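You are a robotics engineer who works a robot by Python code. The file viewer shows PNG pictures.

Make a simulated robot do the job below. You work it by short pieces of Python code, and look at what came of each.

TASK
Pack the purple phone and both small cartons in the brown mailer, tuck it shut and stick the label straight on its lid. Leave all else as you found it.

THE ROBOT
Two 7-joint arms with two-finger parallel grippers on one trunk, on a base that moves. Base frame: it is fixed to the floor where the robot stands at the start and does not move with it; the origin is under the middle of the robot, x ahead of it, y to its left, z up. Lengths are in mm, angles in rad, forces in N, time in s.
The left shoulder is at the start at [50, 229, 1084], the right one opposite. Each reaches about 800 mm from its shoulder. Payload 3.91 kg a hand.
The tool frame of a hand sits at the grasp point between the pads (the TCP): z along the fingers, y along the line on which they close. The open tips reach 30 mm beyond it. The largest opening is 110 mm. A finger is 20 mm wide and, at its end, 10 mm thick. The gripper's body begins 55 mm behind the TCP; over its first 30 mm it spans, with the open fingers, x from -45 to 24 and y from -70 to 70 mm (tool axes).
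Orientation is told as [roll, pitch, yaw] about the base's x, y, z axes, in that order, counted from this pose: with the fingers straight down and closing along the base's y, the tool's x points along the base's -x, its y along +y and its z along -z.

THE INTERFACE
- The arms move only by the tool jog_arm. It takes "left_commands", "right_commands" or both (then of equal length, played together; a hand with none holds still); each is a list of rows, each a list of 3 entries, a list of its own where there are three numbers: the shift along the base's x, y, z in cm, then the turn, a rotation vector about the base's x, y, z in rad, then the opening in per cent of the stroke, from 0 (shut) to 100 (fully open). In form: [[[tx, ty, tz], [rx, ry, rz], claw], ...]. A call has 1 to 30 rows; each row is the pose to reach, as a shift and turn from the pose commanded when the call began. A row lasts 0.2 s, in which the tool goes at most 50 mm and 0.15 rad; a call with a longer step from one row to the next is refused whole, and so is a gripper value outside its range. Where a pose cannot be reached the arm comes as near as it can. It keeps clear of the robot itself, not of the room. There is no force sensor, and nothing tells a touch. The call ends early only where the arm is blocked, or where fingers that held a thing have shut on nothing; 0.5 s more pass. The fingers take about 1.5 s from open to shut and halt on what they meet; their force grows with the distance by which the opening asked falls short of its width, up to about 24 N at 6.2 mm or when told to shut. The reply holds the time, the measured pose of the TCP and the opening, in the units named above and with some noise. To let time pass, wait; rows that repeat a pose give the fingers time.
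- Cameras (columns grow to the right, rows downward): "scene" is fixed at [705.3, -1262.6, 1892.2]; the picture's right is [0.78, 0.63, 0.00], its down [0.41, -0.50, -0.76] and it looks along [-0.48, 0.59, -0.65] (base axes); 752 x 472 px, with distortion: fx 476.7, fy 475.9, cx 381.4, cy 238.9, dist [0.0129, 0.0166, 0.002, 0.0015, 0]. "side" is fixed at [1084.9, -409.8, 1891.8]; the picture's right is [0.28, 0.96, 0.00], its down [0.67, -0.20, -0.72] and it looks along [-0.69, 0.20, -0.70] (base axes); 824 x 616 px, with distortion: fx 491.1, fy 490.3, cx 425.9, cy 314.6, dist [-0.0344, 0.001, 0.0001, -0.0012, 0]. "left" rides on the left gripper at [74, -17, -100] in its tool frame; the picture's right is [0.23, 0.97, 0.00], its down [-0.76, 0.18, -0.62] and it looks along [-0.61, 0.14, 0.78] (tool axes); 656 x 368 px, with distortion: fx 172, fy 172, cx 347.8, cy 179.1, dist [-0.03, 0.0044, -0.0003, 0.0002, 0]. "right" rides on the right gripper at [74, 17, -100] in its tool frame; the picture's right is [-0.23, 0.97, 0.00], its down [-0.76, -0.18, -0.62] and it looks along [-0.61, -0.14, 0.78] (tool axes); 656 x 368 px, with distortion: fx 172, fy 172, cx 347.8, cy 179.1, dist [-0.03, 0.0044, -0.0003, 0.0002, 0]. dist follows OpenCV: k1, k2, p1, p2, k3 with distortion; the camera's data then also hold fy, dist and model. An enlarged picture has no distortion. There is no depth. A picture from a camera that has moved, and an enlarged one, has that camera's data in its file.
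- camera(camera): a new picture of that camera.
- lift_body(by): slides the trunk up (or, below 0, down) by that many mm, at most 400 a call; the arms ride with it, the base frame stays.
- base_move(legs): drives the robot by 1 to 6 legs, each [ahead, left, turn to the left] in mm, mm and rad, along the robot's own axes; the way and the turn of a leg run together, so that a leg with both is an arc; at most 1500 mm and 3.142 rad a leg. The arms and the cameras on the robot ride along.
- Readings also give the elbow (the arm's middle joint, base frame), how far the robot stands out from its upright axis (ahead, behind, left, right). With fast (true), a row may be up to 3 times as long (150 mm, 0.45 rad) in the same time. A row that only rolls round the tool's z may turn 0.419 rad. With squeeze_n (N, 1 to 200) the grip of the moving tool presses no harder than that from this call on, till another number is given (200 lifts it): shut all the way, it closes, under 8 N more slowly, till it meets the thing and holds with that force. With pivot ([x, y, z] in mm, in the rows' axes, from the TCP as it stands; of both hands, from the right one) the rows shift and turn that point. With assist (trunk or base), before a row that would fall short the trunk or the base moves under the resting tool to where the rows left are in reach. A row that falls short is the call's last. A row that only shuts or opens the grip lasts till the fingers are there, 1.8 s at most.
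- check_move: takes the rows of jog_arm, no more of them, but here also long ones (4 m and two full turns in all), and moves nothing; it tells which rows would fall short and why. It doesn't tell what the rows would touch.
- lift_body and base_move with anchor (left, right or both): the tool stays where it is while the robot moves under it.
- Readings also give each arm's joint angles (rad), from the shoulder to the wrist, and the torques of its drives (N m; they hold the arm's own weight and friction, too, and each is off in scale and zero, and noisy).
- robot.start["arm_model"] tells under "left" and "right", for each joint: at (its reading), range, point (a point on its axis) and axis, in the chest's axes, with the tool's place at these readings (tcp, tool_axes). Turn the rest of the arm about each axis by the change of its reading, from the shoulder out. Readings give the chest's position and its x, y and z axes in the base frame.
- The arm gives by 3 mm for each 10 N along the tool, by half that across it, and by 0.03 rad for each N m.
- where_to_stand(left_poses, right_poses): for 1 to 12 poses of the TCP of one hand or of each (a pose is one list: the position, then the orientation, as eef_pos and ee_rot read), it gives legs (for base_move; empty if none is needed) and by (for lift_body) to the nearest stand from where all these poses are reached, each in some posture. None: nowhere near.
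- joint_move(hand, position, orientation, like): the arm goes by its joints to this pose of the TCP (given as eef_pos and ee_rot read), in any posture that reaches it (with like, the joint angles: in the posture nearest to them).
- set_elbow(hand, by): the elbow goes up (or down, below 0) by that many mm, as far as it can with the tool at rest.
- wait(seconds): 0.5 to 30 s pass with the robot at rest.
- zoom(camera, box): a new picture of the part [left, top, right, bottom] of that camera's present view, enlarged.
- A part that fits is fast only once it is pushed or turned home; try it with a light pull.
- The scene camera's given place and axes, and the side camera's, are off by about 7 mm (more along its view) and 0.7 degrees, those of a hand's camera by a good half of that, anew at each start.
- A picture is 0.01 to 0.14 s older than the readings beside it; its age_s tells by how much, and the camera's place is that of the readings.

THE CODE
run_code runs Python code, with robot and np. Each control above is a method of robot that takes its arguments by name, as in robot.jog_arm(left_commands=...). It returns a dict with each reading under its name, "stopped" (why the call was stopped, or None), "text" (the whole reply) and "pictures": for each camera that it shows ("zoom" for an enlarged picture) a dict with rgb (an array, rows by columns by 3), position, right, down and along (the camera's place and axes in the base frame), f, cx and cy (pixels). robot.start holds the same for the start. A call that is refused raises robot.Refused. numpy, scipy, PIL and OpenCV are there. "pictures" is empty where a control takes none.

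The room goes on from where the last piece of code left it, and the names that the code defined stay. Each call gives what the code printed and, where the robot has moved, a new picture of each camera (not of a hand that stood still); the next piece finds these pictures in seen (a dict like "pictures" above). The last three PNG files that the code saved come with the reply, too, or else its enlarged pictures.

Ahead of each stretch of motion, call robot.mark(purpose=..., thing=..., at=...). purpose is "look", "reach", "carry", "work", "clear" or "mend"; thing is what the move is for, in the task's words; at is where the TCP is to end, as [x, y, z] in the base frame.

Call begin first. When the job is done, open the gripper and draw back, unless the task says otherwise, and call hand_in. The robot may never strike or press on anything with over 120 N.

Request:
begin()

```text
The code runs in /workdir/runs/start0.
time: 0.0
left_eef_pos: [318.2, 412.0, 1077.8]
left_ee_rot: [0.0, -0.001, -0.001]
left_finger_gap: 109.7
left_joint angles: [0.241, 2.196, -0.049, 1.957, 2.217, -1.543, 0.283]
left_joint torques: [6.65, 11.98, 5.84, -2.04, 0.08, -0.19, 0.13]
left_elbow: [27.1, 479.8, 1264.9]
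right_eef_pos: [351.4, 32.9, 1040.4]
right_ee_rot: [-0.001, 0.002, 0.001]
right_finger_gap: 110.1
right_joint angles: [1.864, 0.171, -1.403, 1.735, -1.246, 1.73, -1.527]
right_joint torques: [16.75, -0.45, 7.53, -2.35, 0.13, 0.11, -0.17]
right_elbow: [346.6, -262.8, 1176.8]
trunk travel left (down, up): [-304.0, 199.0]
robot x, y, heading: [2.4, -1.6, 0.001]
stands out: [411.0, 295.0, 551.0, 313.0]
chest position: [0.2, 0.3, 1083.9]
chest axes: [[1.0, 0.0, 0.0], [0.0, 1.0, 0.0], [0.0, 0.0, 1.0]]
at 0 s; pictures: scene, right, left, side
```

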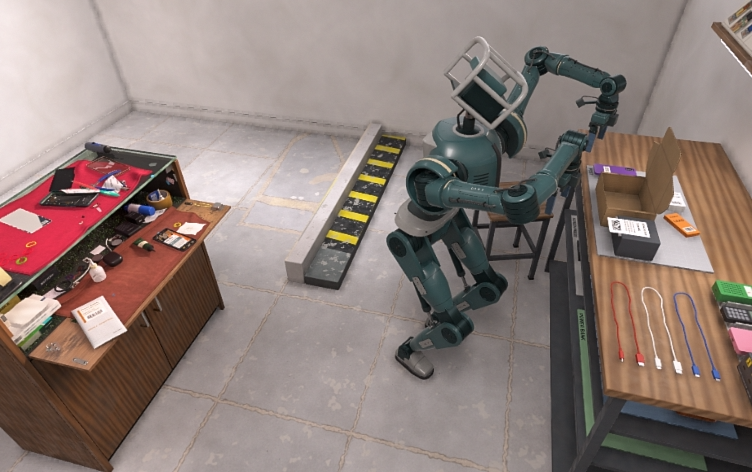

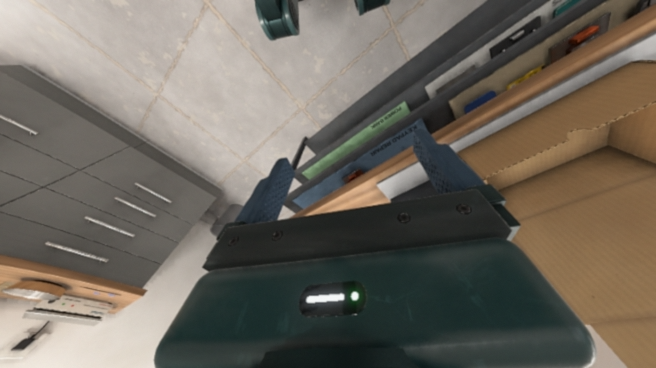

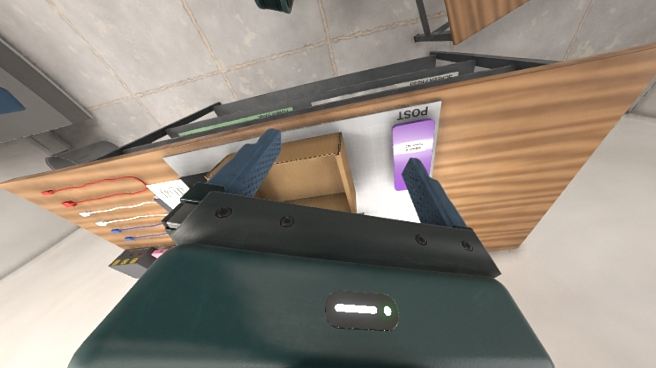

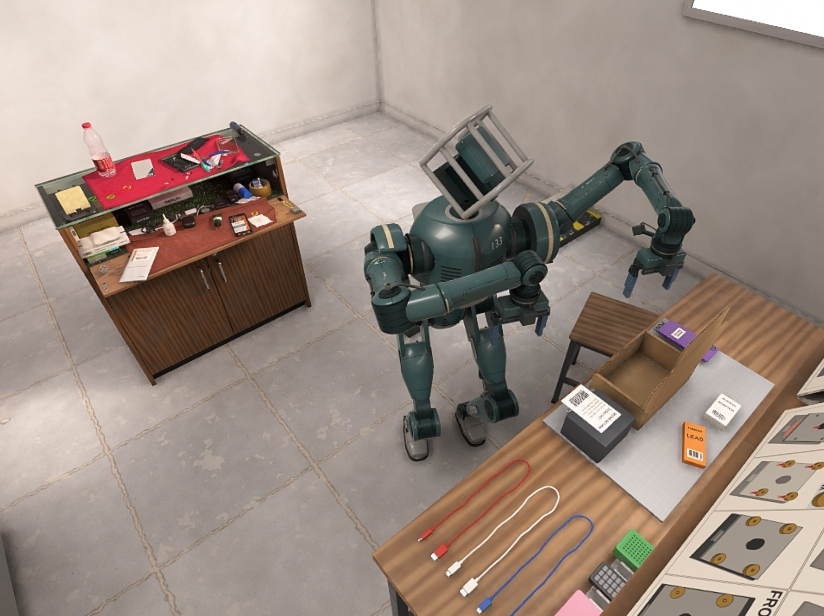

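```python
from PIL import Image
import json
print({k:(v if k not in('pictures',) else None) for k,v in robot.start.items()})
def sv(p,name):
    Image.fromarray(p['rgb']).save(name)
r=robot.zoom(camera='side',box=[540,290,800,490]); z1=r['pictures']['zoom']; sv(z1,'a.png'); print(r['text'], z1['rgb'].shape, {k:v for k,v in z1.items() if k!='rgb'})
r=robot.zoom(camera='scene',box=[570,115,730,285]); z2=r['pictures']['zoom']; sv(z2,'b.png'); print({k:v for k,v in z2.items() if k!='rgb'})
```

```text
{'stopped': None, 'text': 'time: 0.0\nleft_eef_pos: [318.2, 412.0, 1077.8]\nleft_ee_rot: [0.0, -0.001, -0.001]\nleft_finger_gap: 109.7\nleft_joint angles: [0.241, 2.196, -0.049, 1.957, 2.217, -1.543, 0.283]\nleft_joint torques: [6.65, 11.98, 5.84, -2.04, 0.08, -0.19, 0.13]\nleft_elbow: [27.1, 479.8, 1264.9]\nright_eef_pos: [351.4, 32.9, 1040.4]\nright_ee_rot: [-0.001, 0.002, 0.001]\nright_finger_gap: 110.1\nright_joint angles: [1.864, 0.171, -1.403, 1.735, -1.246, 1.73, -1.527]\nright_joint torques: [16.75, -0.45, 7.53, -2.35, 0.13, 0.11, -0.17]\nright_elbow: [346.6, -262.8, 1176.8]\ntrunk travel left (down, up): [-304.0, 199.0]\nrobot x, y, heading: [2.4, -1.6, 0.001]\nstands out: [411.0, 295.0, 551.0, 313.0]\nchest position: [0.2, 0.3, 1083.9]\nchest axes: [[1.0, 0.0, 0.0], [0.0, 1.0, 0.0], [0.0, 0.0, 1.0]]', 'time': 0.0, 'left_eef_pos': [318.2, 412.0, 1077.8], 'left_ee_rot': [0.0, -0.001, -0.001], 'left_finger_gap': 109.7, 'left_joint angles': [0.241, 2.196, -0.049, 1.957, 2.217, -1.543, 0.283], 'left_joint torques': [6.65, 11.98, 5.84, -2.04, 0.08, -0.19, 0.13], 'left_elbow': [27.1, 479.8, 1264.9], 'right_eef_pos': [351.4, 32.9, 1040.4], 'right_ee_rot': [-0.001, 0.002, 0.001], 'right_finger_gap': 110.1, 'right_joint angles': [1.864, 0.171, -1.403, 1.735, -1.246, 1.73, -1.527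], 'right_joint torques': [16.75, -0.45, 7.53, -2.35, 0.13, 0.11, -0.17], 'right_elbow': [346.6, -262.8, 1176.8], 'trunk travel left (down, up)': [-304.0, 199.0], 'robot x, y, heading': [2.4, -1.6, 0.001], 'stands out': [411.0, 295.0, 551.0, 313.0], 'chest position': [0.2, 0.3, 1083.9], 'chest axes': [[1.0, 0.0, 0.0], [0.0, 1.0, 0.0], [0.0, 0.0, 1.0]], 'pictures': None, 'arm_model': {'left': {'at': [0.24086, 2.19545, -0.04869, 1.95651, 2.21639, -1.54252, 0.28239], 'range': [[-1.15192, 2.96706], [-0.40143, 2.56563], [-2.56563, 2.56563], [0.03491, 2.51327], [-2.86234, 2.86234], [-2.00713, 2.00713], [-3.00197, 3.00197]], 'point': [[50.0, 164.6, 0.0], [50.0, 229.0, 0.0], [37.0, 304.4, 52.8], [26.3, 481.0, 180.1], [123.3, 469.5, 189.4], [319.1, 412.6, 183.6], [319.1, 412.7, 128.6]], 'axis': [[0.0, -1.0, 0.0], [0.9711, 0.0, 0.2386], [0.1396, -0.8111, -0.568], [0.146, 0.5842, -0.7984], [-0.9599, 0.2787, 0.0284], [-0.2788, -0.9603, -0.0001], [0.0001, -0.0001, 1.0]], 'slides': [False, False, False, False, False, False, False], 'tcp': [319.1, 412.7, -6.4], 'tool_axes': [[-1.0, 0.0001, 0.0001], [0.0001, 1.0, 0.0001], [-0.0001, 0.0001, -1.0]]}, 'right': {'at': [1.86366, 0.17174, -1.40342, 1.73521, -1.24651, 1.7298, -1.52681], 'range': [[-1.15192, 2.96706], [-0.40143, 2.56563], [-2.56563, 2.56563], [0.03491, 2.51327], [-2.86234, 2.86234], [-2.00713, 2.00713], [-3.00197, 3.00197]], 'point': [[50.0, -164.6, 0.0], [50.0, -229.0, 0.0], [137.7, -244.9, 26.5], [344.7, -262.5, 92.4], [359.6, -168.0, 113.9], [350.8, 33.2, 146.3], [350.8, 33.2, 91.3]], 'axis': [[0.0, -1.0, 0.0], [0.2887, 0.0, -0.9574], [0.9433, -0.1708, 0.2845], [-0.312, -0.1642, 0.9358], [-0.0428, 0.9864, 0.1588], [-0.9991, -0.0433, -0.0001], [0.0001, 0.0006, -1.0]], 'slides': [False, False, False, False, False, False, False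], 'tcp': [350.9, 33.3, -43.7], 'tool_axes': [[-1.0, 0.0006, -0.0001], [0.0006, 1.0, 0.0006], [0.0001, 0.0006, -1.0]]}}}
2.98 times; it has an f, cx and cy of its own (613, 824, 3) {'position': array([1084.9, -409.8, 1891.8]), 'right': array([0.2825, 0.9593, 0.    ]), 'down': array([ 0.6685, -0.1969, -0.7172]), 'along': array([-0.688 ,  0.2026, -0.6969]), 'f': 1463.5, 'cx': -332.2, 'cy': 75.0, 'age_s': 0.103}
{'position': array([  705.3, -1262.6,  1892.2]), 'right': array([0.7783, 0.6278, 0.    ]), 'down': array([ 0.4065, -0.504 , -0.762 ]), 'along': array([-0.4784,  0.5931, -0.6475]), 'f': 1324.7, 'cx': -315.7, 'cy': 344.1, 'age_s': 0.095}
at 0 s; pictures: a.png, b.png
```

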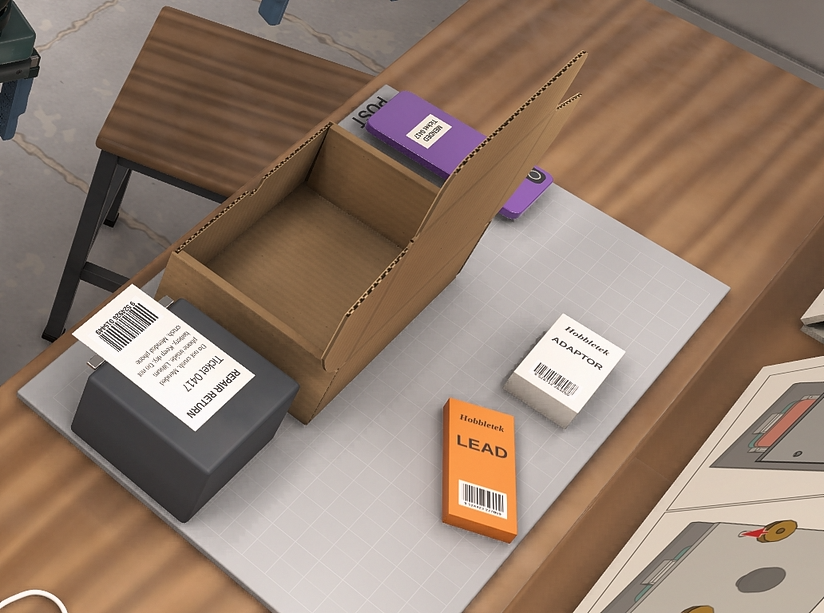

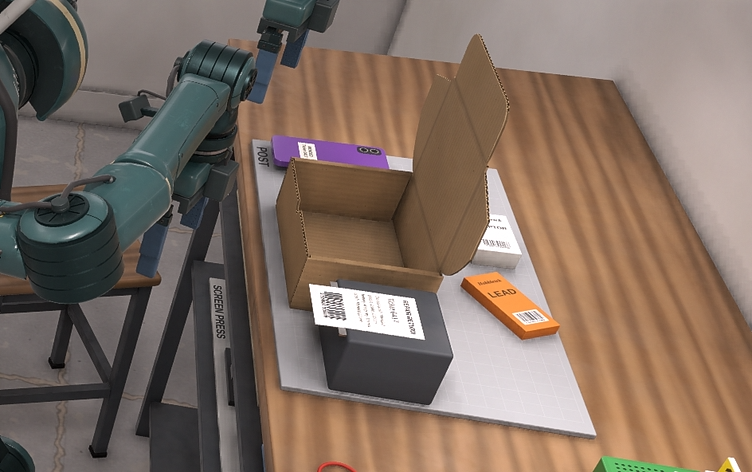

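```python
Z={}
def zm(cam,box,name):
    r=robot.zoom(camera=cam,box=box); p=r['pictures']['zoom']; Z[name]=p; sv(p,name+'.png'); return p
zm('scene',[588,120,690,235],'s_box')
zm('side',[580,300,735,435],'d_box')
zm('left',[200,80,460,230],'l0')
Z['d_all']=z1;Z['s_all']=z2
```

```text
at 0 s; pictures: s_box.png, d_box.png, l0.png
```

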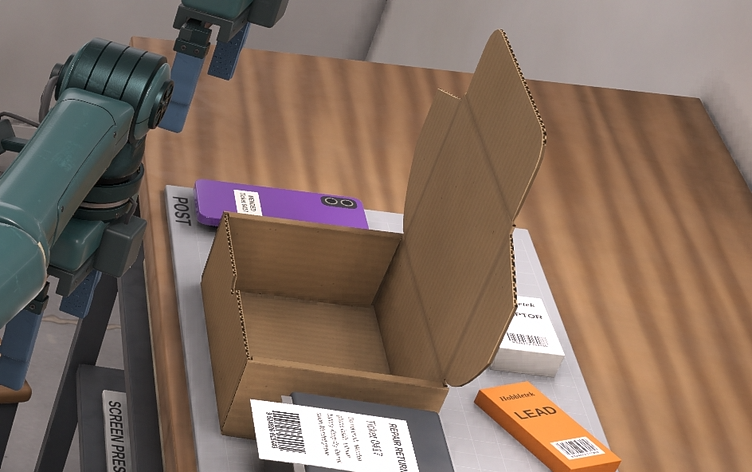

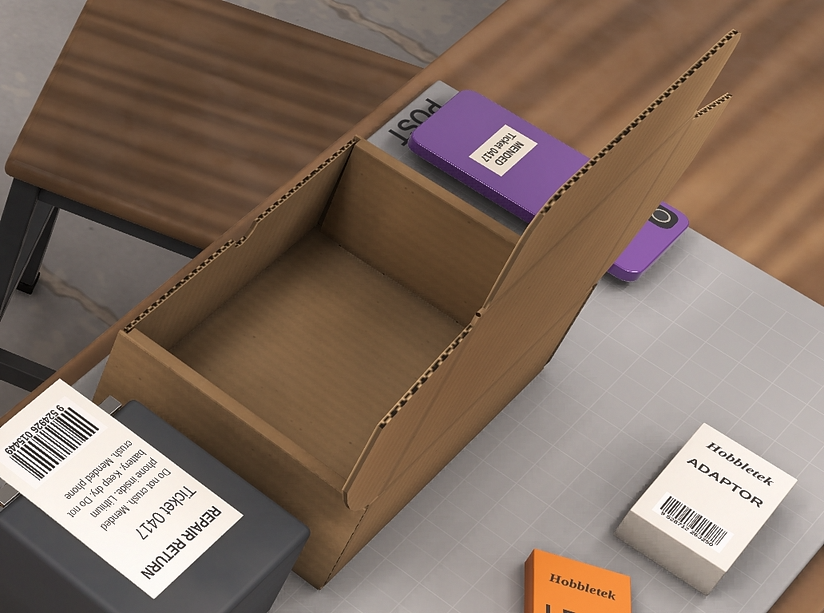

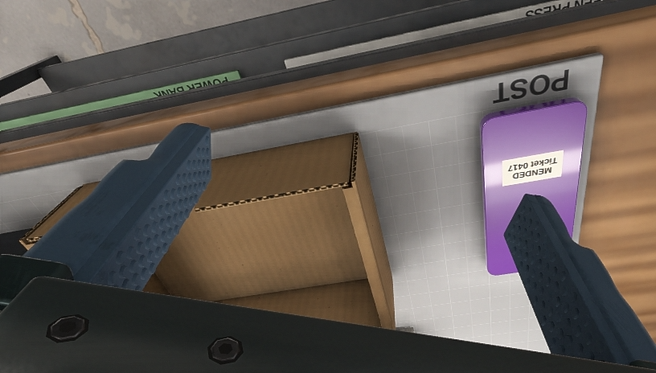

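```python
def ray(p,u,v):
    d=p['along']+p['right']*(u-p['cx'])/p['f']+p['down']*(v-p['cy'])/p.get('fy',p['f'])
    return np.array(p['position'],float),d/np.linalg.norm(d)
def tri(*obs):
    A=np.zeros((3,3));b=np.zeros(3);R=[]
    for p,u,v in obs:
        if isinstance(p,str):p=Z[p]
        o,d=ray(p,u,v);M=np.eye(3)-np.outer(d,d);A+=M;b+=M@o;R.append((o,M))
    x=np.linalg.solve(A,b)
    return np.round(x,1),[round(float(np.linalg.norm(M@(x-o))),1) for o,M in R]
def onz(p,u,v,z):
    if isinstance(p,str):p=Z[p]
    o,d=ray(p,u,v);return np.round(o+d*(z-o[2])/d[2],1)
def proj(p,X):
    if isinstance(p,str):p=Z[p]
    d=np.array(X,float)-p['position'];w=d@p['along']
    return np.array([p['cx']+p['f']*(d@p['right'])/w,p['cy']+p.get('fy',p['f'])*(d@p['down'])/w])
print('front-left top',tri(('s_box',225,213),('d_box',358,138),('l0',352,184)))
print('front-left top',tri(('s_box',225,213),('d_box',358,138)))
print('front-right top',tri(('s_box',249,361),('d_box',124,331)))
print('notch',tri(('s_box',236,291),('d_box',241,243)))
print('flap tip L',tri(('s_box',501,29),('d_box',737,31)))
print('wing L tip',tri(('s_box',440,90),('d_box',731,95)))
print('wing R root',tri(('s_box',512,228),('d_box',475,318)))
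print('inner floor FL',tri(('d_box',321,230),('s_box',207,278)))
print('mat corner FL',tri(('s_box',166,186),('d_box',440,81),('l0',603,55)))
print('mat corner FL',tri(('s_box',166,186),('d_box',440,81)))
print('mat corner FR',tri(('s_all',281,387),('d_all',17,392)))
print('mat corner BL',tri(('s_all',497,170),('d_all',730,289)))
print('label corners',tri(('s_all',309,285),('d_all',133,284)),tri(('s_all',315,324),('d_all',72,332)),tri(('s_all',424,340),('d_all',195,431)),tri(('s_all',415,298),('d_all',254,377)))
zm('side',[550,375,640,470],'d_lab')
zm('scene',[598,205,672,268],'s_lab')
zm('side',[665,385,755,475],'d_car')
```

```text
front-left top (array([383.8, 415.6, 942.7]), [7.6, 6.6, 3.9])
front-left top (array([387.7, 411.3, 947.8]), [6.6, 6.6])
front-right top (array([481.3, 199.1, 950.1]), [7.5, 7.5])
notch (array([437.3, 302.1, 943. ]), [6.4, 6.4])
flap tip L (array([ 534.4,  445. , 1160.7]), [5.2, 5.2])
wing L tip (array([ 501. ,  521.5, 1062.4]), [5.9, 5.9])
wing R root (array([ 611.3,  268.4, 1092.8]), [5.7, 5.7])
inner floor FL (array([394.3, 406. , 879.4]), [3.2, 3.2])
mat corner FL (array([289.2, 577.1, 857.2]), [10.1, 6.0, 5.6])
mat corner FL (array([298.4, 564.1, 868.4]), [6.7, 6.7])
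mat corner FR (array([524.5,  50.3, 872.4]), [8.2, 8.2])
mat corner BL (array([600.3, 690.8, 872.7]), [5.1, 5.1])
label corners (array([499.4, 151.1, 947.5]), [7.7, 7.7]) (array([529.6,  80.7, 949.5]), [8.1, 8.1]) (array([634. , 126.4, 949.7]), [6.9, 6.9]) (array([605. , 193.6, 952. ]), [5.8, 5.8])
at 0 s; pictures: d_lab.png, s_lab.png, d_car.png
```

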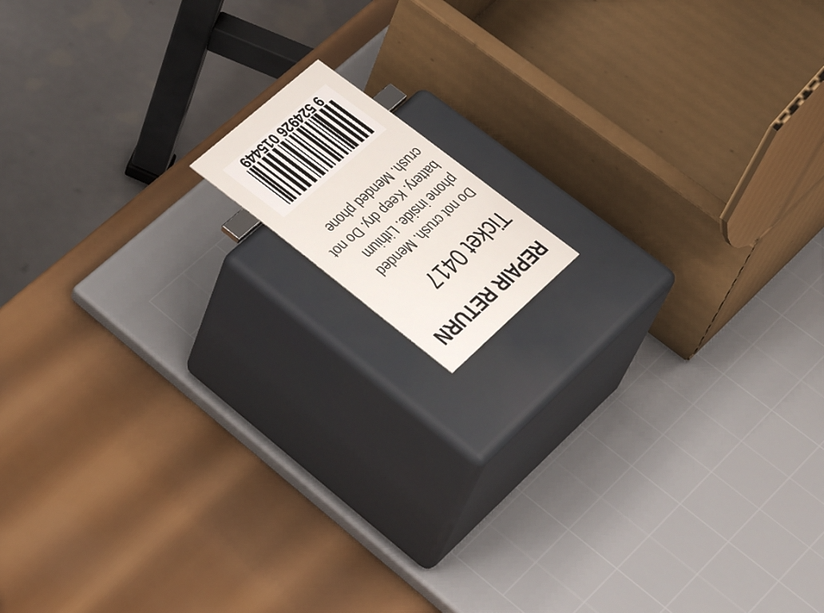

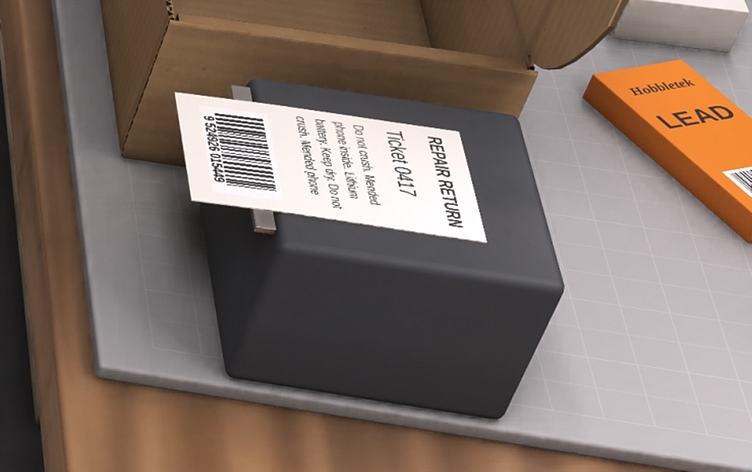

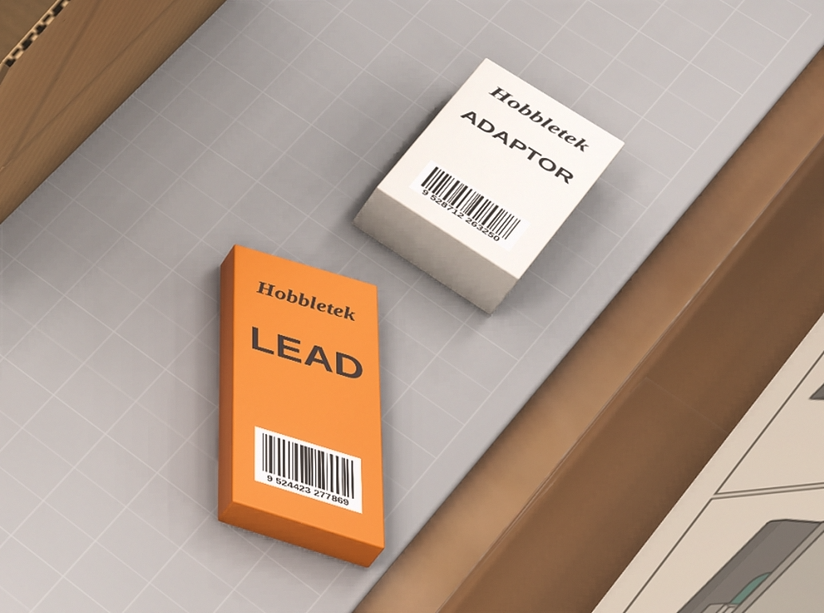

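```python
zm('side',[605,215,715,305],'d_lh')
zm('side',[475,255,585,345],'d_rh')
zm('scene',[530,85,640,205],'s_h')
for h,P in (('l',[318.2,412,1077.8]),('r',[351.4,32.9,1040.4])):
    for s in (-1,1):
        X=np.array(P)+[0,s*55,-30]
        print(h,s,proj('d_'+h+'h',X),proj('s_h',X))
```

```text
l -1 [167.95842844 527.48972632] [372.48867091 239.47837104]
l 1 [412.99838348 475.04119326] [416.73515723 193.91537029]
r -1 [161.56700515 587.9253866 ] [219.24149831 481.89406308]
r 1 [440.81741145 525.5729549 ] [276.19052863 419.66908827]
at 0 s; pictures: d_lh.png, d_rh.png, s_h.png
```

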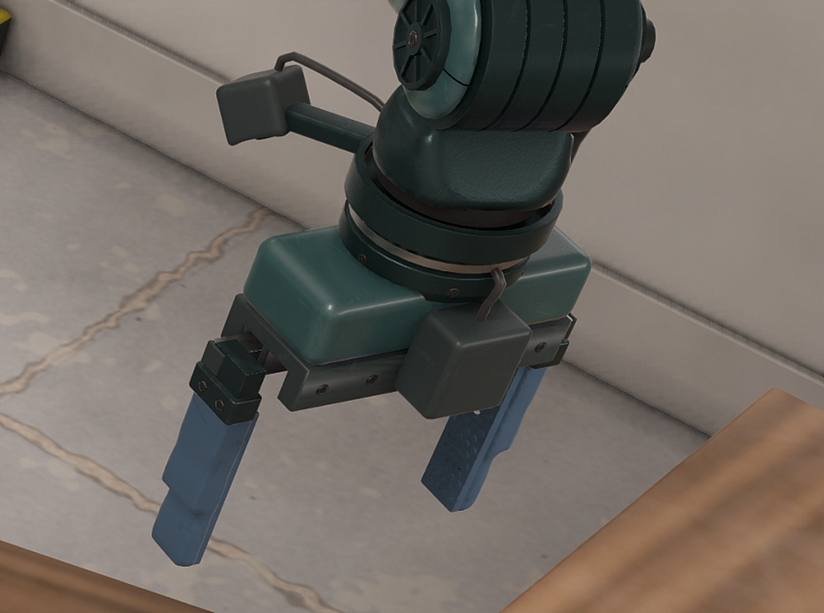

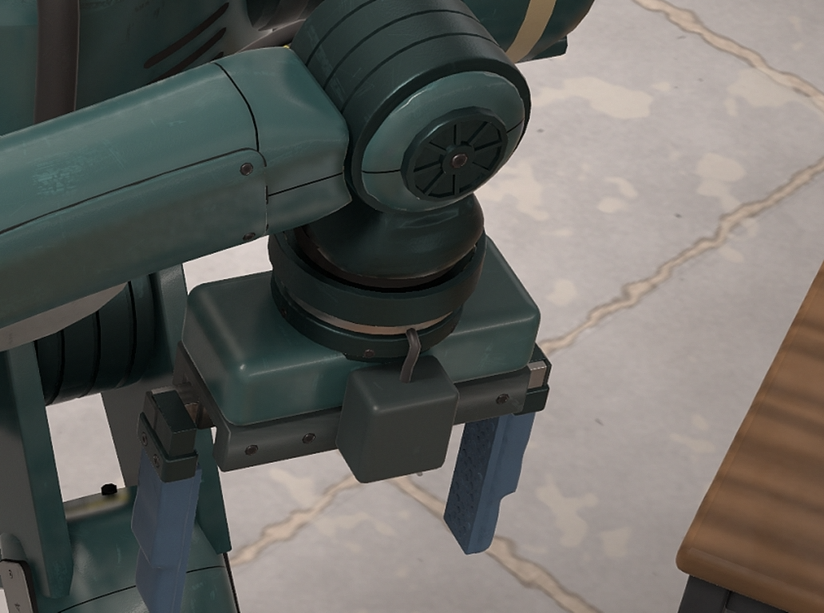

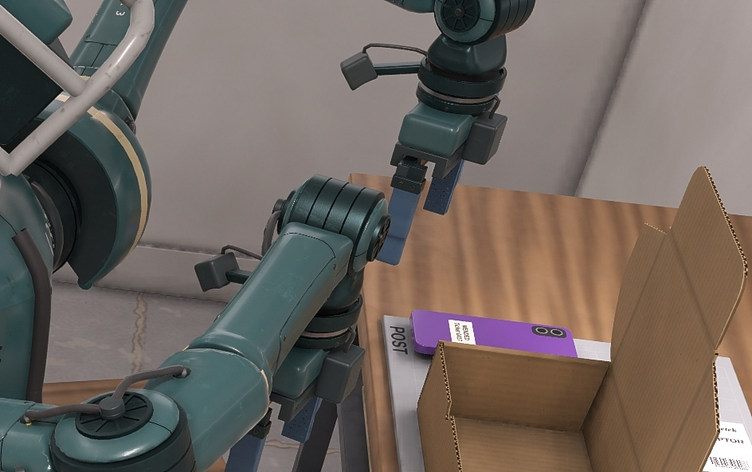

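```python
zm('scene',[560,105,640,155],'s_lh')
zm('scene',[525,170,605,220],'s_rh')
zm('right',[380,20,656,200],'r0')
```

```text
at 0 s; pictures: s_lh.png, s_rh.png, r0.png
```

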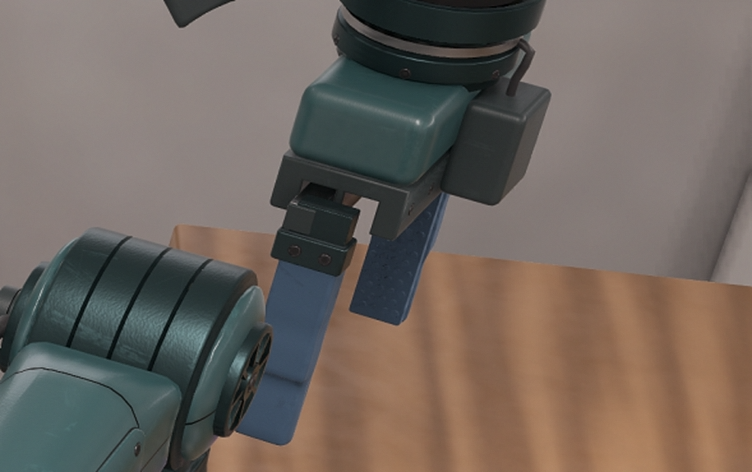

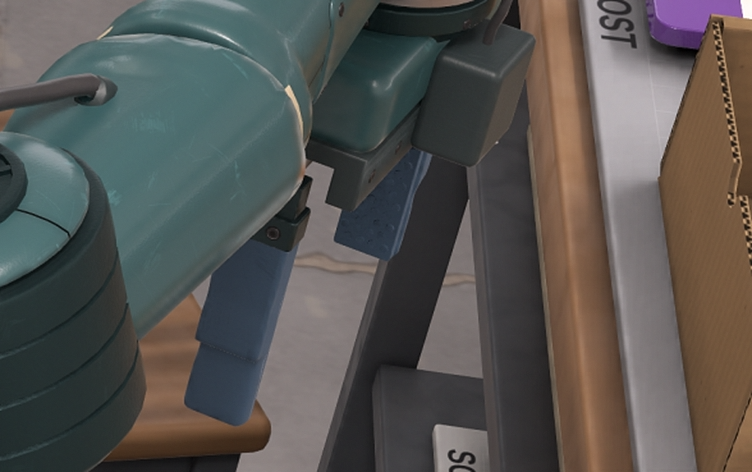

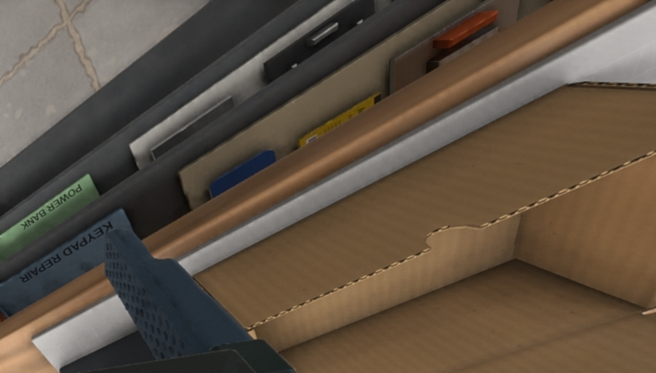

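```python
from scipy.spatial.transform import Rotation as Rot
from scipy.optimize import least_squares
import cv2
def camof(n): return {'s':'scene','d':'side','l':'left','r':'right'}[n[0]]
CAL={c:np.zeros(6) for c in ('scene','side','left','right')}
def corr(p,dl):
    B=np.array([p['right'],p['down'],p['along']]).T
    B2=B@Rot.from_rotvec(dl[3:]).as_matrix()
    q=dict(p);q['position']=np.array(p['position'])+B@dl[:3];q['right'],q['down'],q['along']=B2.T
    return q
Lp=np.array([318.6,412.3,1077.7]);Rp=np.array([351.2,33.1,1040.3])
def tip(P,sy,sx,outer): return P+np.array([10*sx,sy*(55+10*outer),-30])
KN=[('d_lh',178,567,tip(Lp,-1,1,1)),('d_lh',200,563,tip(Lp,-1,1,0)),('d_lh',151,535,tip(Lp,-1,-1,1)),
('d_lh',449,514,tip(Lp,1,1,0)),('d_lh',420,482,tip(Lp,1,-1,0)),('d_lh',471,509,tip(Lp,1,1,1)),
('d_rh',442,517,tip(Rp,1,-1,0)),('d_rh',465,555,tip(Rp,1,1,0)),('d_rh',490,550,tip(Rp,1,1,1)),
('s_lh',348,311,tip(Lp,1,-1,0)),('s_lh',399,325,tip(Lp,1,1,0)),('s_lh',287,447,tip(Lp,-1,1,1)),
('s_rh',333,241,tip(Rp,1,-1,0)),('s_rh',388,261,tip(Rp,1,1,0)),('s_rh',183,405,tip(Rp,-1,-1,1)),('s_rh',241,428,tip(Rp,-1,1,1))]
PT={'flt':[('s_box',225,213),('d_box',358,138),('l0',352,184)],
'frt':[('s_box',249,361),('d_box',124,331),('r0',249,329),('l0',22,243)],
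'flb':[('s_box',202,279),('l0',357,132),('r0',567,84)],
'frb':[('s_lab',122,156),('r0',193,275)],
'flapL':[('s_box',501,29),('d_box',737,31)],
'wingL':[('s_box',440,90),('d_box',731,95)],
'matFL':[('s_box',166,186),('d_box',440,81),('l0',603,55)],
'matFR':[('s_lab',97,366),('d_lab',73,291),('r0',32,339)],
'matBL':[('s_all',497,170),('d_all',730,289)],
'lab1':[('s_lab',175,93),('d_lab',319,60)],'lab2':[('s_lab',191,201),('d_lab',190,166)],
'lab3':[('s_lab',487,242),('d_lab',453,373)],'lab4':[('s_lab',459,131),('d_lab',579,255)],
'lead1':[('s_lab',594,75),('d_car',235,245)],'lead2':[('s_lab',682,60),('d_car',377,285)],
}
SAMEZ=[['matFL','matFR','matBL','flb','frb'],['lab1','lab2','lab3','lab4'],['flt','frt']]
def bundle(verbose=True):
    cams=list(CAL);names=list(PT)
    x0=np.concatenate([np.concatenate([CAL[c] for c in cams])]+[tri(*PT[n])[0] for n in names])
    def res(x):
        C={c:x[6*i:6*i+6] for i,c in enumerate(cams)};r=[];cache={}
        def P(n):
            if n not in cache: cache[n]=corr(Z[n],C[camof(n)])
            return cache[n]
        for c in cams:
            k=1 if c in('scene','side') else .55
            r+=list(C[c]/(k*np.array([5,5,9,.008,.008,.008])))
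        def e(n,u,v,X,s):
            p=P(n);w=(X-p['position'])@p['along'];return list((proj(p,X)-[u,v])*w/p['f']/s)
        for n,u,v,X in KN: r+=e(n,u,v,X,1.2)
        XX={n:x[24+3*i:27+3*i] for i,n in enumerate(names)}
        for n in names:
            for m,u,v in PT[n]: r+=e(m,u,v,XX[n],1.2)
        for g in SAMEZ:
            zz=np.array([XX[n][2] for n in g]);r+=list((zz-zz.mean())/.7)
        return np.array(r)
    s=least_squares(res,x0,loss='soft_l1',x_scale='jac')
    for i,c in enumerate(cams): CAL[c]=s.x[6*i:6*i+6]
    XX={n:s.x[24+3*i:27+3*i] for i,n in enumerate(names)}
    if verbose:
        for c in cams: print(c,np.round(CAL[c][:3],1),np.round(np.degrees(CAL[c][3:]),2))
        for n in names: print(n,np.round(XX[n],1),T(*PT[n])[1])
        print('rms',np.sqrt(np.mean(s.fun**2)))
    return XX
def C(n): return corr(Z[n],CAL[camof(n)])
def T(*obs): return tri(*[(C(n),u,v) for n,u,v in obs])
def OZ(n,u,v,z): return onz(C(n),u,v,z)
XX=bundle()
zm('left',[200,100,500,270],'l_f')
zm('right',[210,100,510,270],'r_f')
zm('side',[620,340,824,616],'d_shelf')
```

```text
scene [-1.5 -5.4  0.4] [ 0.4  -0.4   0.03]
side [0.6 0.2 2.1] [ 0.06 -0.23 -0.69]
left [ 0.8 -1.4  1.5] [0.02 0.02 0.14]
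right [-1.9  0.1 -2.7] [ 0.03  0.08 -0.11]
flt [372.  413.7 952.7] [0.4, 0.2, 0.2]
frt [466.6 204.5 952.6] [1.0, 0.9, 1.2, 0.7]
flb [372.4 414.6 875.2] [2.2, 0.8, 2.4]
frb [466.5 204.7 875.1] [0.1, 0.1]
flapL [ 519.1  448.4 1165.1] [0.1, 0.1]
wingL [ 484.5  525.5 1066.8] [0.4, 0.4]
matFL [281.2 565.6 874.9] [0.2, 0.3, 0.2]
matFR [510.2  55.2 874.7] [0.9, 0.8, 0.4]
matBL [581.5 699.8 875. ] [0.0, 0.0]
lab1 [485.8 154.3 951.3] [0.1, 0.1]
lab2 [517.   84.5 951.3] [0.2, 0.2]
lab3 [620.9 132.5 951.4] [0.1, 0.1]
lab4 [589.5 201.6 951.4] [0.3, 0.3]
lead1 [617.8 381.  889.8] [0.0, 0.0]
lead2 [646.2 419.3 889.7] [0.2, 0.2]
rms 0.5025918915652539
at 0 s; pictures: l_f.png, r_f.png, d_shelf.png
```

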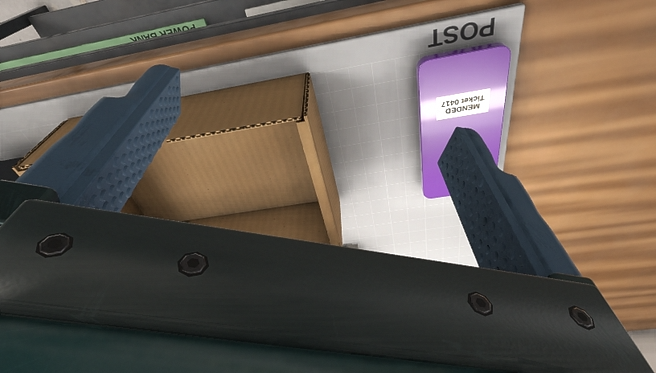

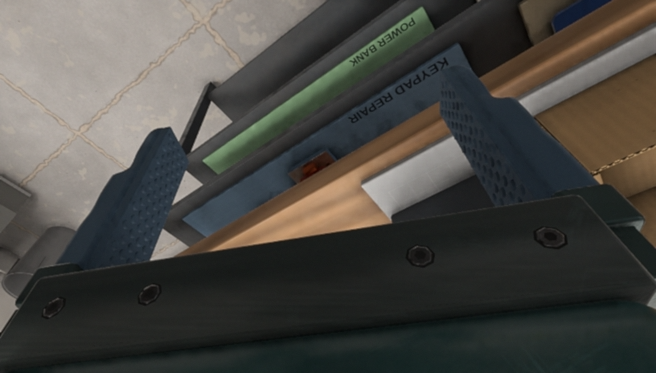

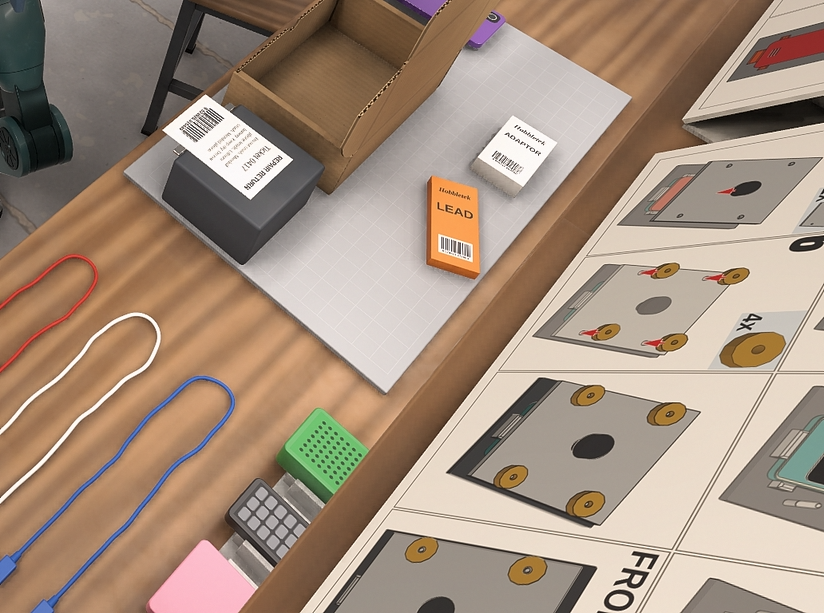

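```python
TH=np.radians(24.25)
U=np.array([np.cos(TH),np.sin(TH),0]);V=np.array([-np.sin(TH),np.cos(TH),0]);W=np.array([0,0,1.])
O=np.array([419.3,309.1,875.0]);BM=np.array([U,V,W]).T
def toB(X): return np.round(BM.T@(np.array(X,float)-O),1)
def toW(b): return O+BM@np.array(b,float)
for n in XX: print(n,toB(XX[n]))
zm('scene',[625,120,705,175],'s_lidtop')
zm('scene',[622,165,702,240],'s_lidlow')
zm('side',[655,300,735,375],'d_lidtop')
```

```text
flt [ -0.2 114.8  77.7]
frt [   0.2 -114.8   77.6]
flb [  0.6 115.5   0.2]
frb [ 1.000e-01 -1.146e+02  1.000e-01]
flapL [148.2  86.1 290.1]
wingL [148.4 170.5 191.8]
matFL [-2.060e+01  2.906e+02 -1.000e-01]
matFR [ -21.4 -268.8   -0.3]
matBL [308.3 289.6   0. ]
lab1 [  -2.9 -168.5   76.3]
lab2 [  -3.2 -244.9   76.3]
lab3 [ 111.2 -243.8   76.4]
lab4 [ 111.1 -167.9   76.4]
lead1 [210.5 -16.   14.8]
lead2 [252.1   7.3  14.7]
at 0 s; pictures: s_lidtop.png, s_lidlow.png, d_lidtop.png
```

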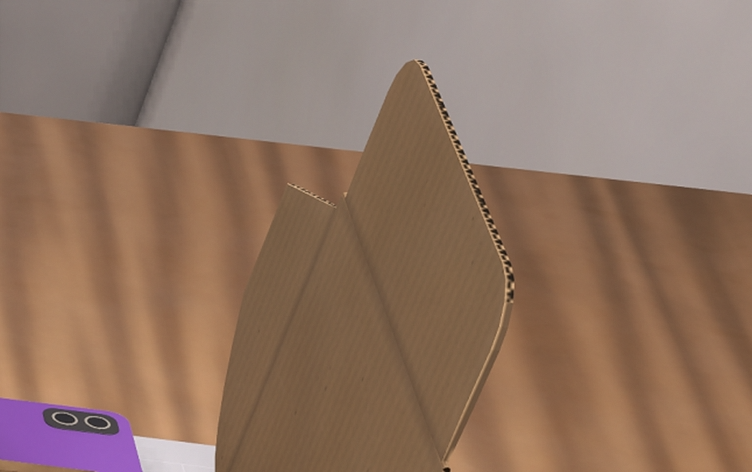

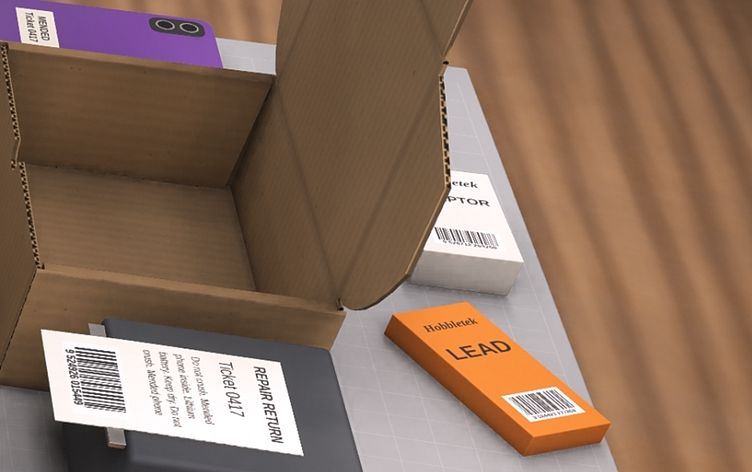

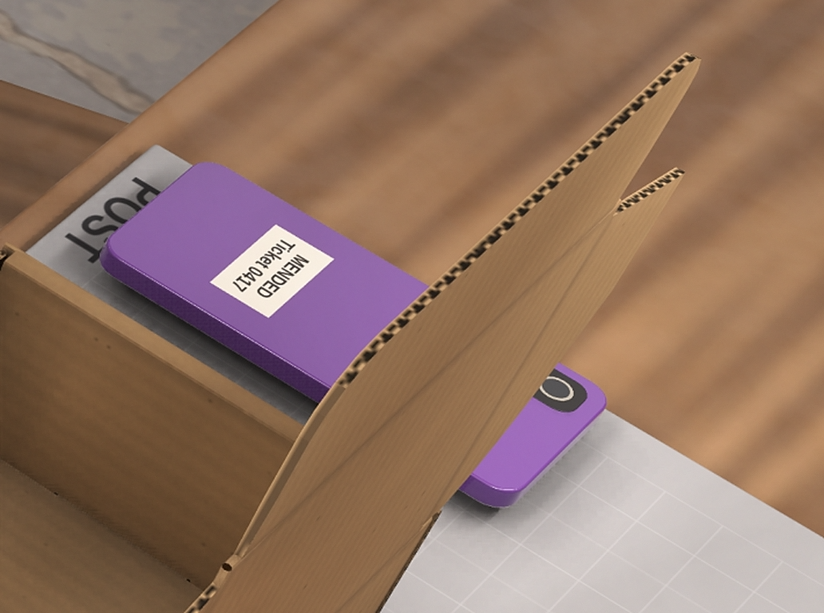

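```python
zm('side',[615,355,700,430],'d_lidlow')
zm('scene',[585,150,655,195],'s_phone')
zm('scene',[640,0,752,150],'s_shelf')
```

```text
at 0 s; pictures: d_lidlow.png, s_phone.png, s_shelf.png
```

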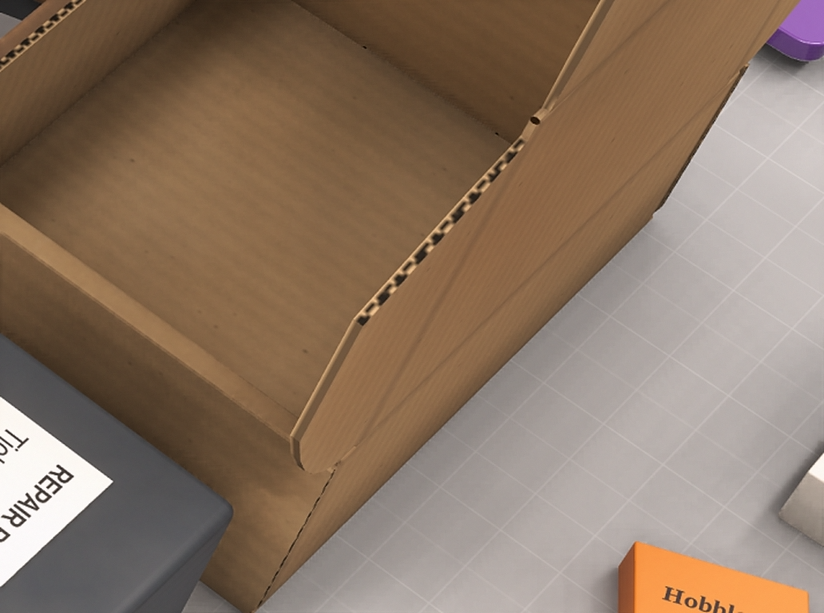

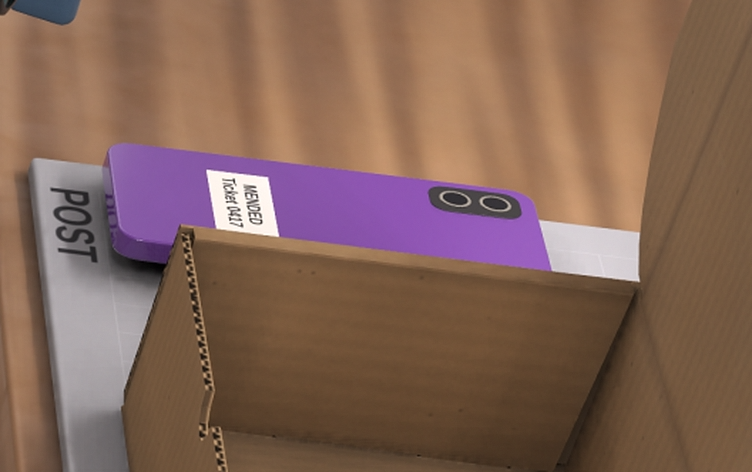

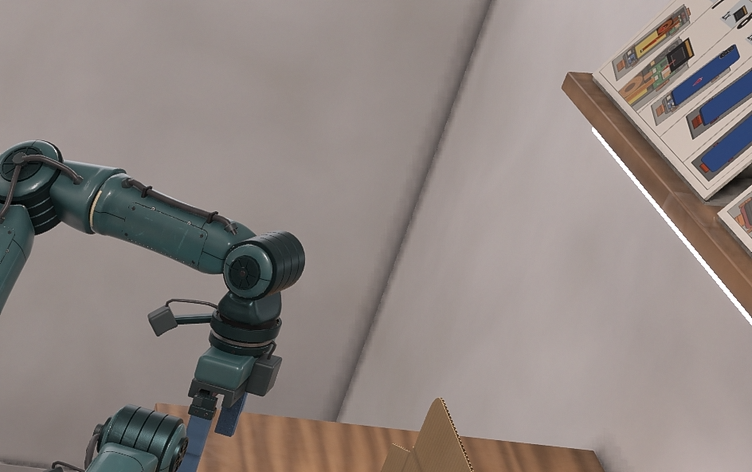

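```python
def TB(*obs):
    x,e=T(*obs);return toB(x),e
def OB(n,u,v,z): return toB(OZ(n,u,v,z+875))
def onplaneB(n,u,v,pt,nrm):
    o,d=ray(C(n),u,v);o=BM.T@(o-O);d=BM.T@d;nrm=np.array(nrm,float)
    return np.round(o+d*((np.array(pt)-o)@nrm)/(d@nrm),1)
print('lid top R',TB(('s_lidlow',445,62),('d_lidlow',536,120)))
print('wingR root top',TB(('s_lidlow',441,76),('d_lidlow',521,141)))
print('wingR tip top',TB(('s_lidlow',448,186),('d_lidlow',361,320)))
print('wingR low corner',TB(('s_lidlow',412,276),('d_lidlow',295,438)))
print('hinge R',TB(('s_lidlow',343,309),('d_lidlow',336,466)))
print('hinge L',TB(('s_lidlow',275,74),('d_lidlow',746,66)))
print('wingL root top',TB(('s_lidtop',335,207),('d_lidtop',618,208)))
print('wingL tip top',TB(('s_lidtop',288,183),('d_lidtop',682,170)))
print('flap top L',TB(('s_lidtop',420,61),('d_lidtop',691,56)))
print('flap top R',TB(('s_lidtop',511,302),('d_lidtop',344,382)))
print('back R bottom',OB('d_lab',690,359,0), 'back L bottom',OB('d_lidlow',657,212,0))
print('L wall top outer',OB('s_phone',180,225,78),OB('s_phone',638,282,78),'inner',OB('s_phone',196,238,78),OB('s_phone',634,294,78))
print('L wall top (side)',OB('d_lidtop',9,243,78),OB('d_lidtop',300,428,78),OB('d_lidtop',5,256,78),OB('d_lidtop',290,443,78))
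print('R wall top (side)',OB('d_lidlow',0,203,78),OB('d_lidlow',295,420,78),OB('d_lidlow',0,228,78),OB('d_lidlow',285,440,78))
print('floor L inner',OB('d_box',321,230,3),OB('d_lidlow',497,134,3),OB('s_lidlow',231,186,3))
print('floor front inner',OB('d_lidlow',0,165,3),OB('d_lidlow',190,0,3))
print('floor back inner',OB('s_lidlow',255,290,3))
print('phone label',TB(('s_phone',206,169),('d_lidtop',277,224),('l0',562,150)),TB(('s_phone',268,176),('d_lidtop',334,259),('l0',562,177)))
print('adaptor top',TB(('s_lidlow',523,262),('d_car',517,279)),TB(('s_lidlow',489,174),('d_car',625,144)))
print('adaptor bottom',TB(('s_lidlow',508,295),('d_car',490,314)))
print('lead',TB(('s_lidlow',532,437),('d_car',232,502)),TB(('s_lidlow',611,423),('d_car',384,548)),TB(('s_lidlow',524,456),('d_car',218,520)))
# shelf edge: line along V
def lineV(o1,o2):
    A=[];b=[]
    for n,u,v in (o1,o2):
        o,d=ray(C(n),u,v);o=BM.T@(o-O);d=BM.T@d;nn=np.array([d[2],-d[0]]);A.append(nn);b.append(nn@o[[0,2]])
    return np.linalg.solve(A,b)
print('shelf edge',lineV(('s_shelf',562,88),('d_shelf',400,410)),lineV(('s_shelf',569,72),('d_shelf',400,410)))
print('stool',TB(('s_all',160,281),('d_all',392,82)), OB('d_all',162,8,-300),OB('d_all',97,145,-300))
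print('robot',toB([0,0,875]),toB([50,229,1084]),toB([50,-229,1084]))
```

```text
lid top R (array([ 148. , -104.9,  222.7]), [0.1, 0.1])
wingR root top (array([ 147.8, -107.9,  216.4]), [0.2, 0.2])
wingR tip top (array([ 148.2, -170.4,  193.1]), [0.0, 0.0])
wingR low corner (array([ 148.8, -173.5,  142.9]), [0.9, 0.9])
hinge R (array([ 148.7, -115.6,   78.6]), [0.7, 0.7])
hinge L (array([148.2, 116.6,  78.1]), [0.9, 0.9])
wingL root top (array([148.1, 112.1, 213.7]), [0.6, 0.6])
wingL tip top (array([147.5, 172.8, 191.4]), [0.4, 0.4])
flap top L (array([148.1,  85. , 290.3]), [0.2, 0.2])
flap top R (array([148.5, -93.9, 285.6]), [0.6, 0.6])
back R bottom [ 148.5 -114.4    0. ] back L bottom [148.1 120.7   0. ]
L wall top outer [ -1.7 117.   78. ] [148.  117.5  78. ] inner [  3.  109.4  78. ] [145.5 109.   78. ]
L wall top (side) [ -1.8 116.8  78. ] [102.9 115.1  78. ] [  0.7 110.4  78. ] [104.2 106.7  78. ]
R wall top (side) [  31.7 -109.4   78. ] [ 132.7 -110.9   78. ] [  37.2 -117.5   78. ] [ 134.7 -119.2   78. ]
floor L inner [  4.5 109.7   3. ] [ 97.7 107.3   3. ] [147.7 113.8   3. ]
floor front inner [ -0.1 -30.6   3. ] [-1.1 80.3  3. ]
floor back inner [146.5   7.3   3. ]
phone label (array([ 34.4, 261.4,  21. ]), [0.3, 0.6, 0.7]) (array([ 56.6, 262.5,  20.7]), [0.2, 0.5, 0.3])
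adaptor top (array([283.2,  39.3,  24.7]), [0.2, 0.2]) (array([281.2, 125.4,  26.4]), [0.3, 0.3])
adaptor bottom (array([283.6,  38.9,   2.4]), [0.0, 0.0])
lead (array([ 262.7, -111.5,   13.7]), [0.3, 0.3]) (array([304.6, -89.2,  14.6]), [0.0, 0.0]) (array([ 262.8, -112.4,    1.9]), [0.1, 0.1])
shelf edge [319.41478688 455.00486731] [319.12860556 474.00775542]
stool (array([ -81.1,  554.2, -339.3]), [101.0, 101.0]) [-394.2  551.2 -300. ] [-289.9  277.9 -300. ]
robot [-509.3 -109.6    0. ] [-369.6   78.6  209. ] [-557.7 -338.9  209. ]
at 0 s; pictures: none, as the robot has not moved
```

```python
zm('left',[375,100,455,200],'l_phone')
zm('side',[650,312,690,345],'d_phone')
zm('side',[692,338,728,368],'d_phone2')
for uv in [(200,160),(100,252),(610,398),(507,497)]: print(OB('d_lidtop',*uv,21))
print('adaptor',[OB('d_car',*uv,25.5) for uv in [(487,58),(625,144),(517,279),(378,188)]], OB('d_car',354,224,0))
print('lead',[OB('d_car',*uv,14.5) for uv in [(235,245),(377,285),(384,548),(232,502)]])
```

```text
[2.000e-01 2.706e+02 2.100e+01]
[  2.2 201.1  21. ]
[150.7 272.4  21. ]
[150.1 203.   21. ]
adaptor [array([229.8, 125. ,  25.5]), array([281.4, 126. ,  25.5]), array([283.4,  38.3,  25.5]), array([232.5,  37.2,  25.5])] [232.6  39.9   0. ]
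lead [array([210.5, -15.7,  14.5]), array([251.9,   7.8,  14.5]), array([304.6, -89.1,  14.5]), array([ 263. , -112.5,   14.5])]
at 0 s; pictures: l_phone.png, d_phone.png, d_phone2.png
```

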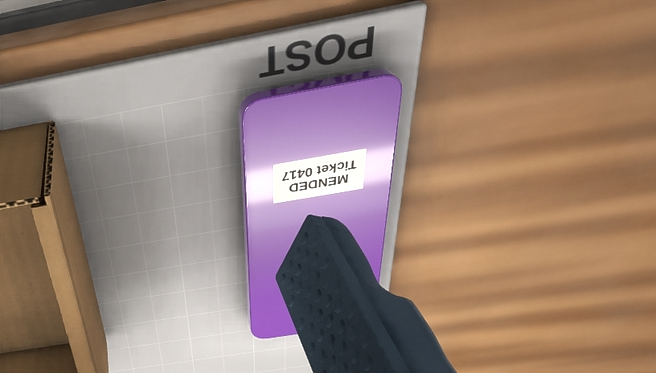

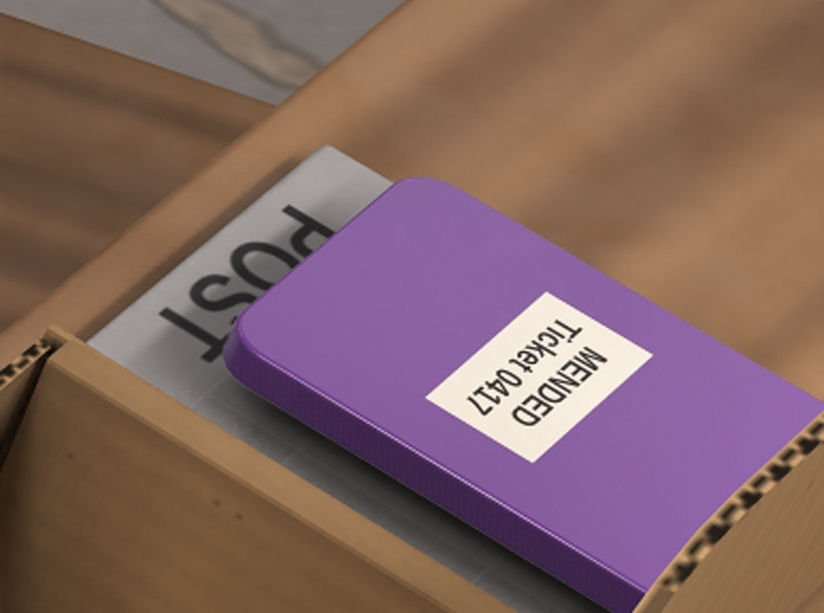

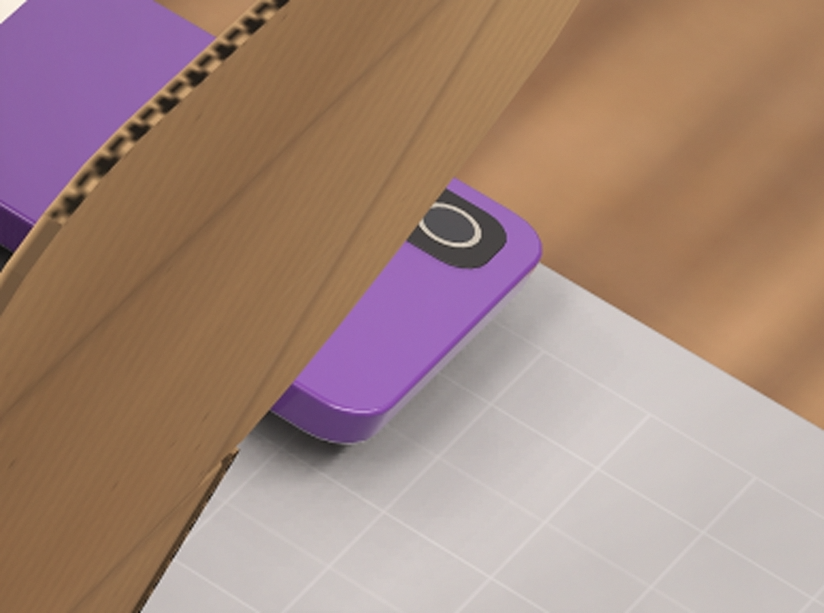

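```python
zm('scene',[370,170,640,390],'s_legs')
zm('side',[380,270,680,490],'d_legs')
zm('side',[330,80,720,370],'d_robot')
```

```text
at 0 s; pictures: s_legs.png, d_legs.png, d_robot.png
```

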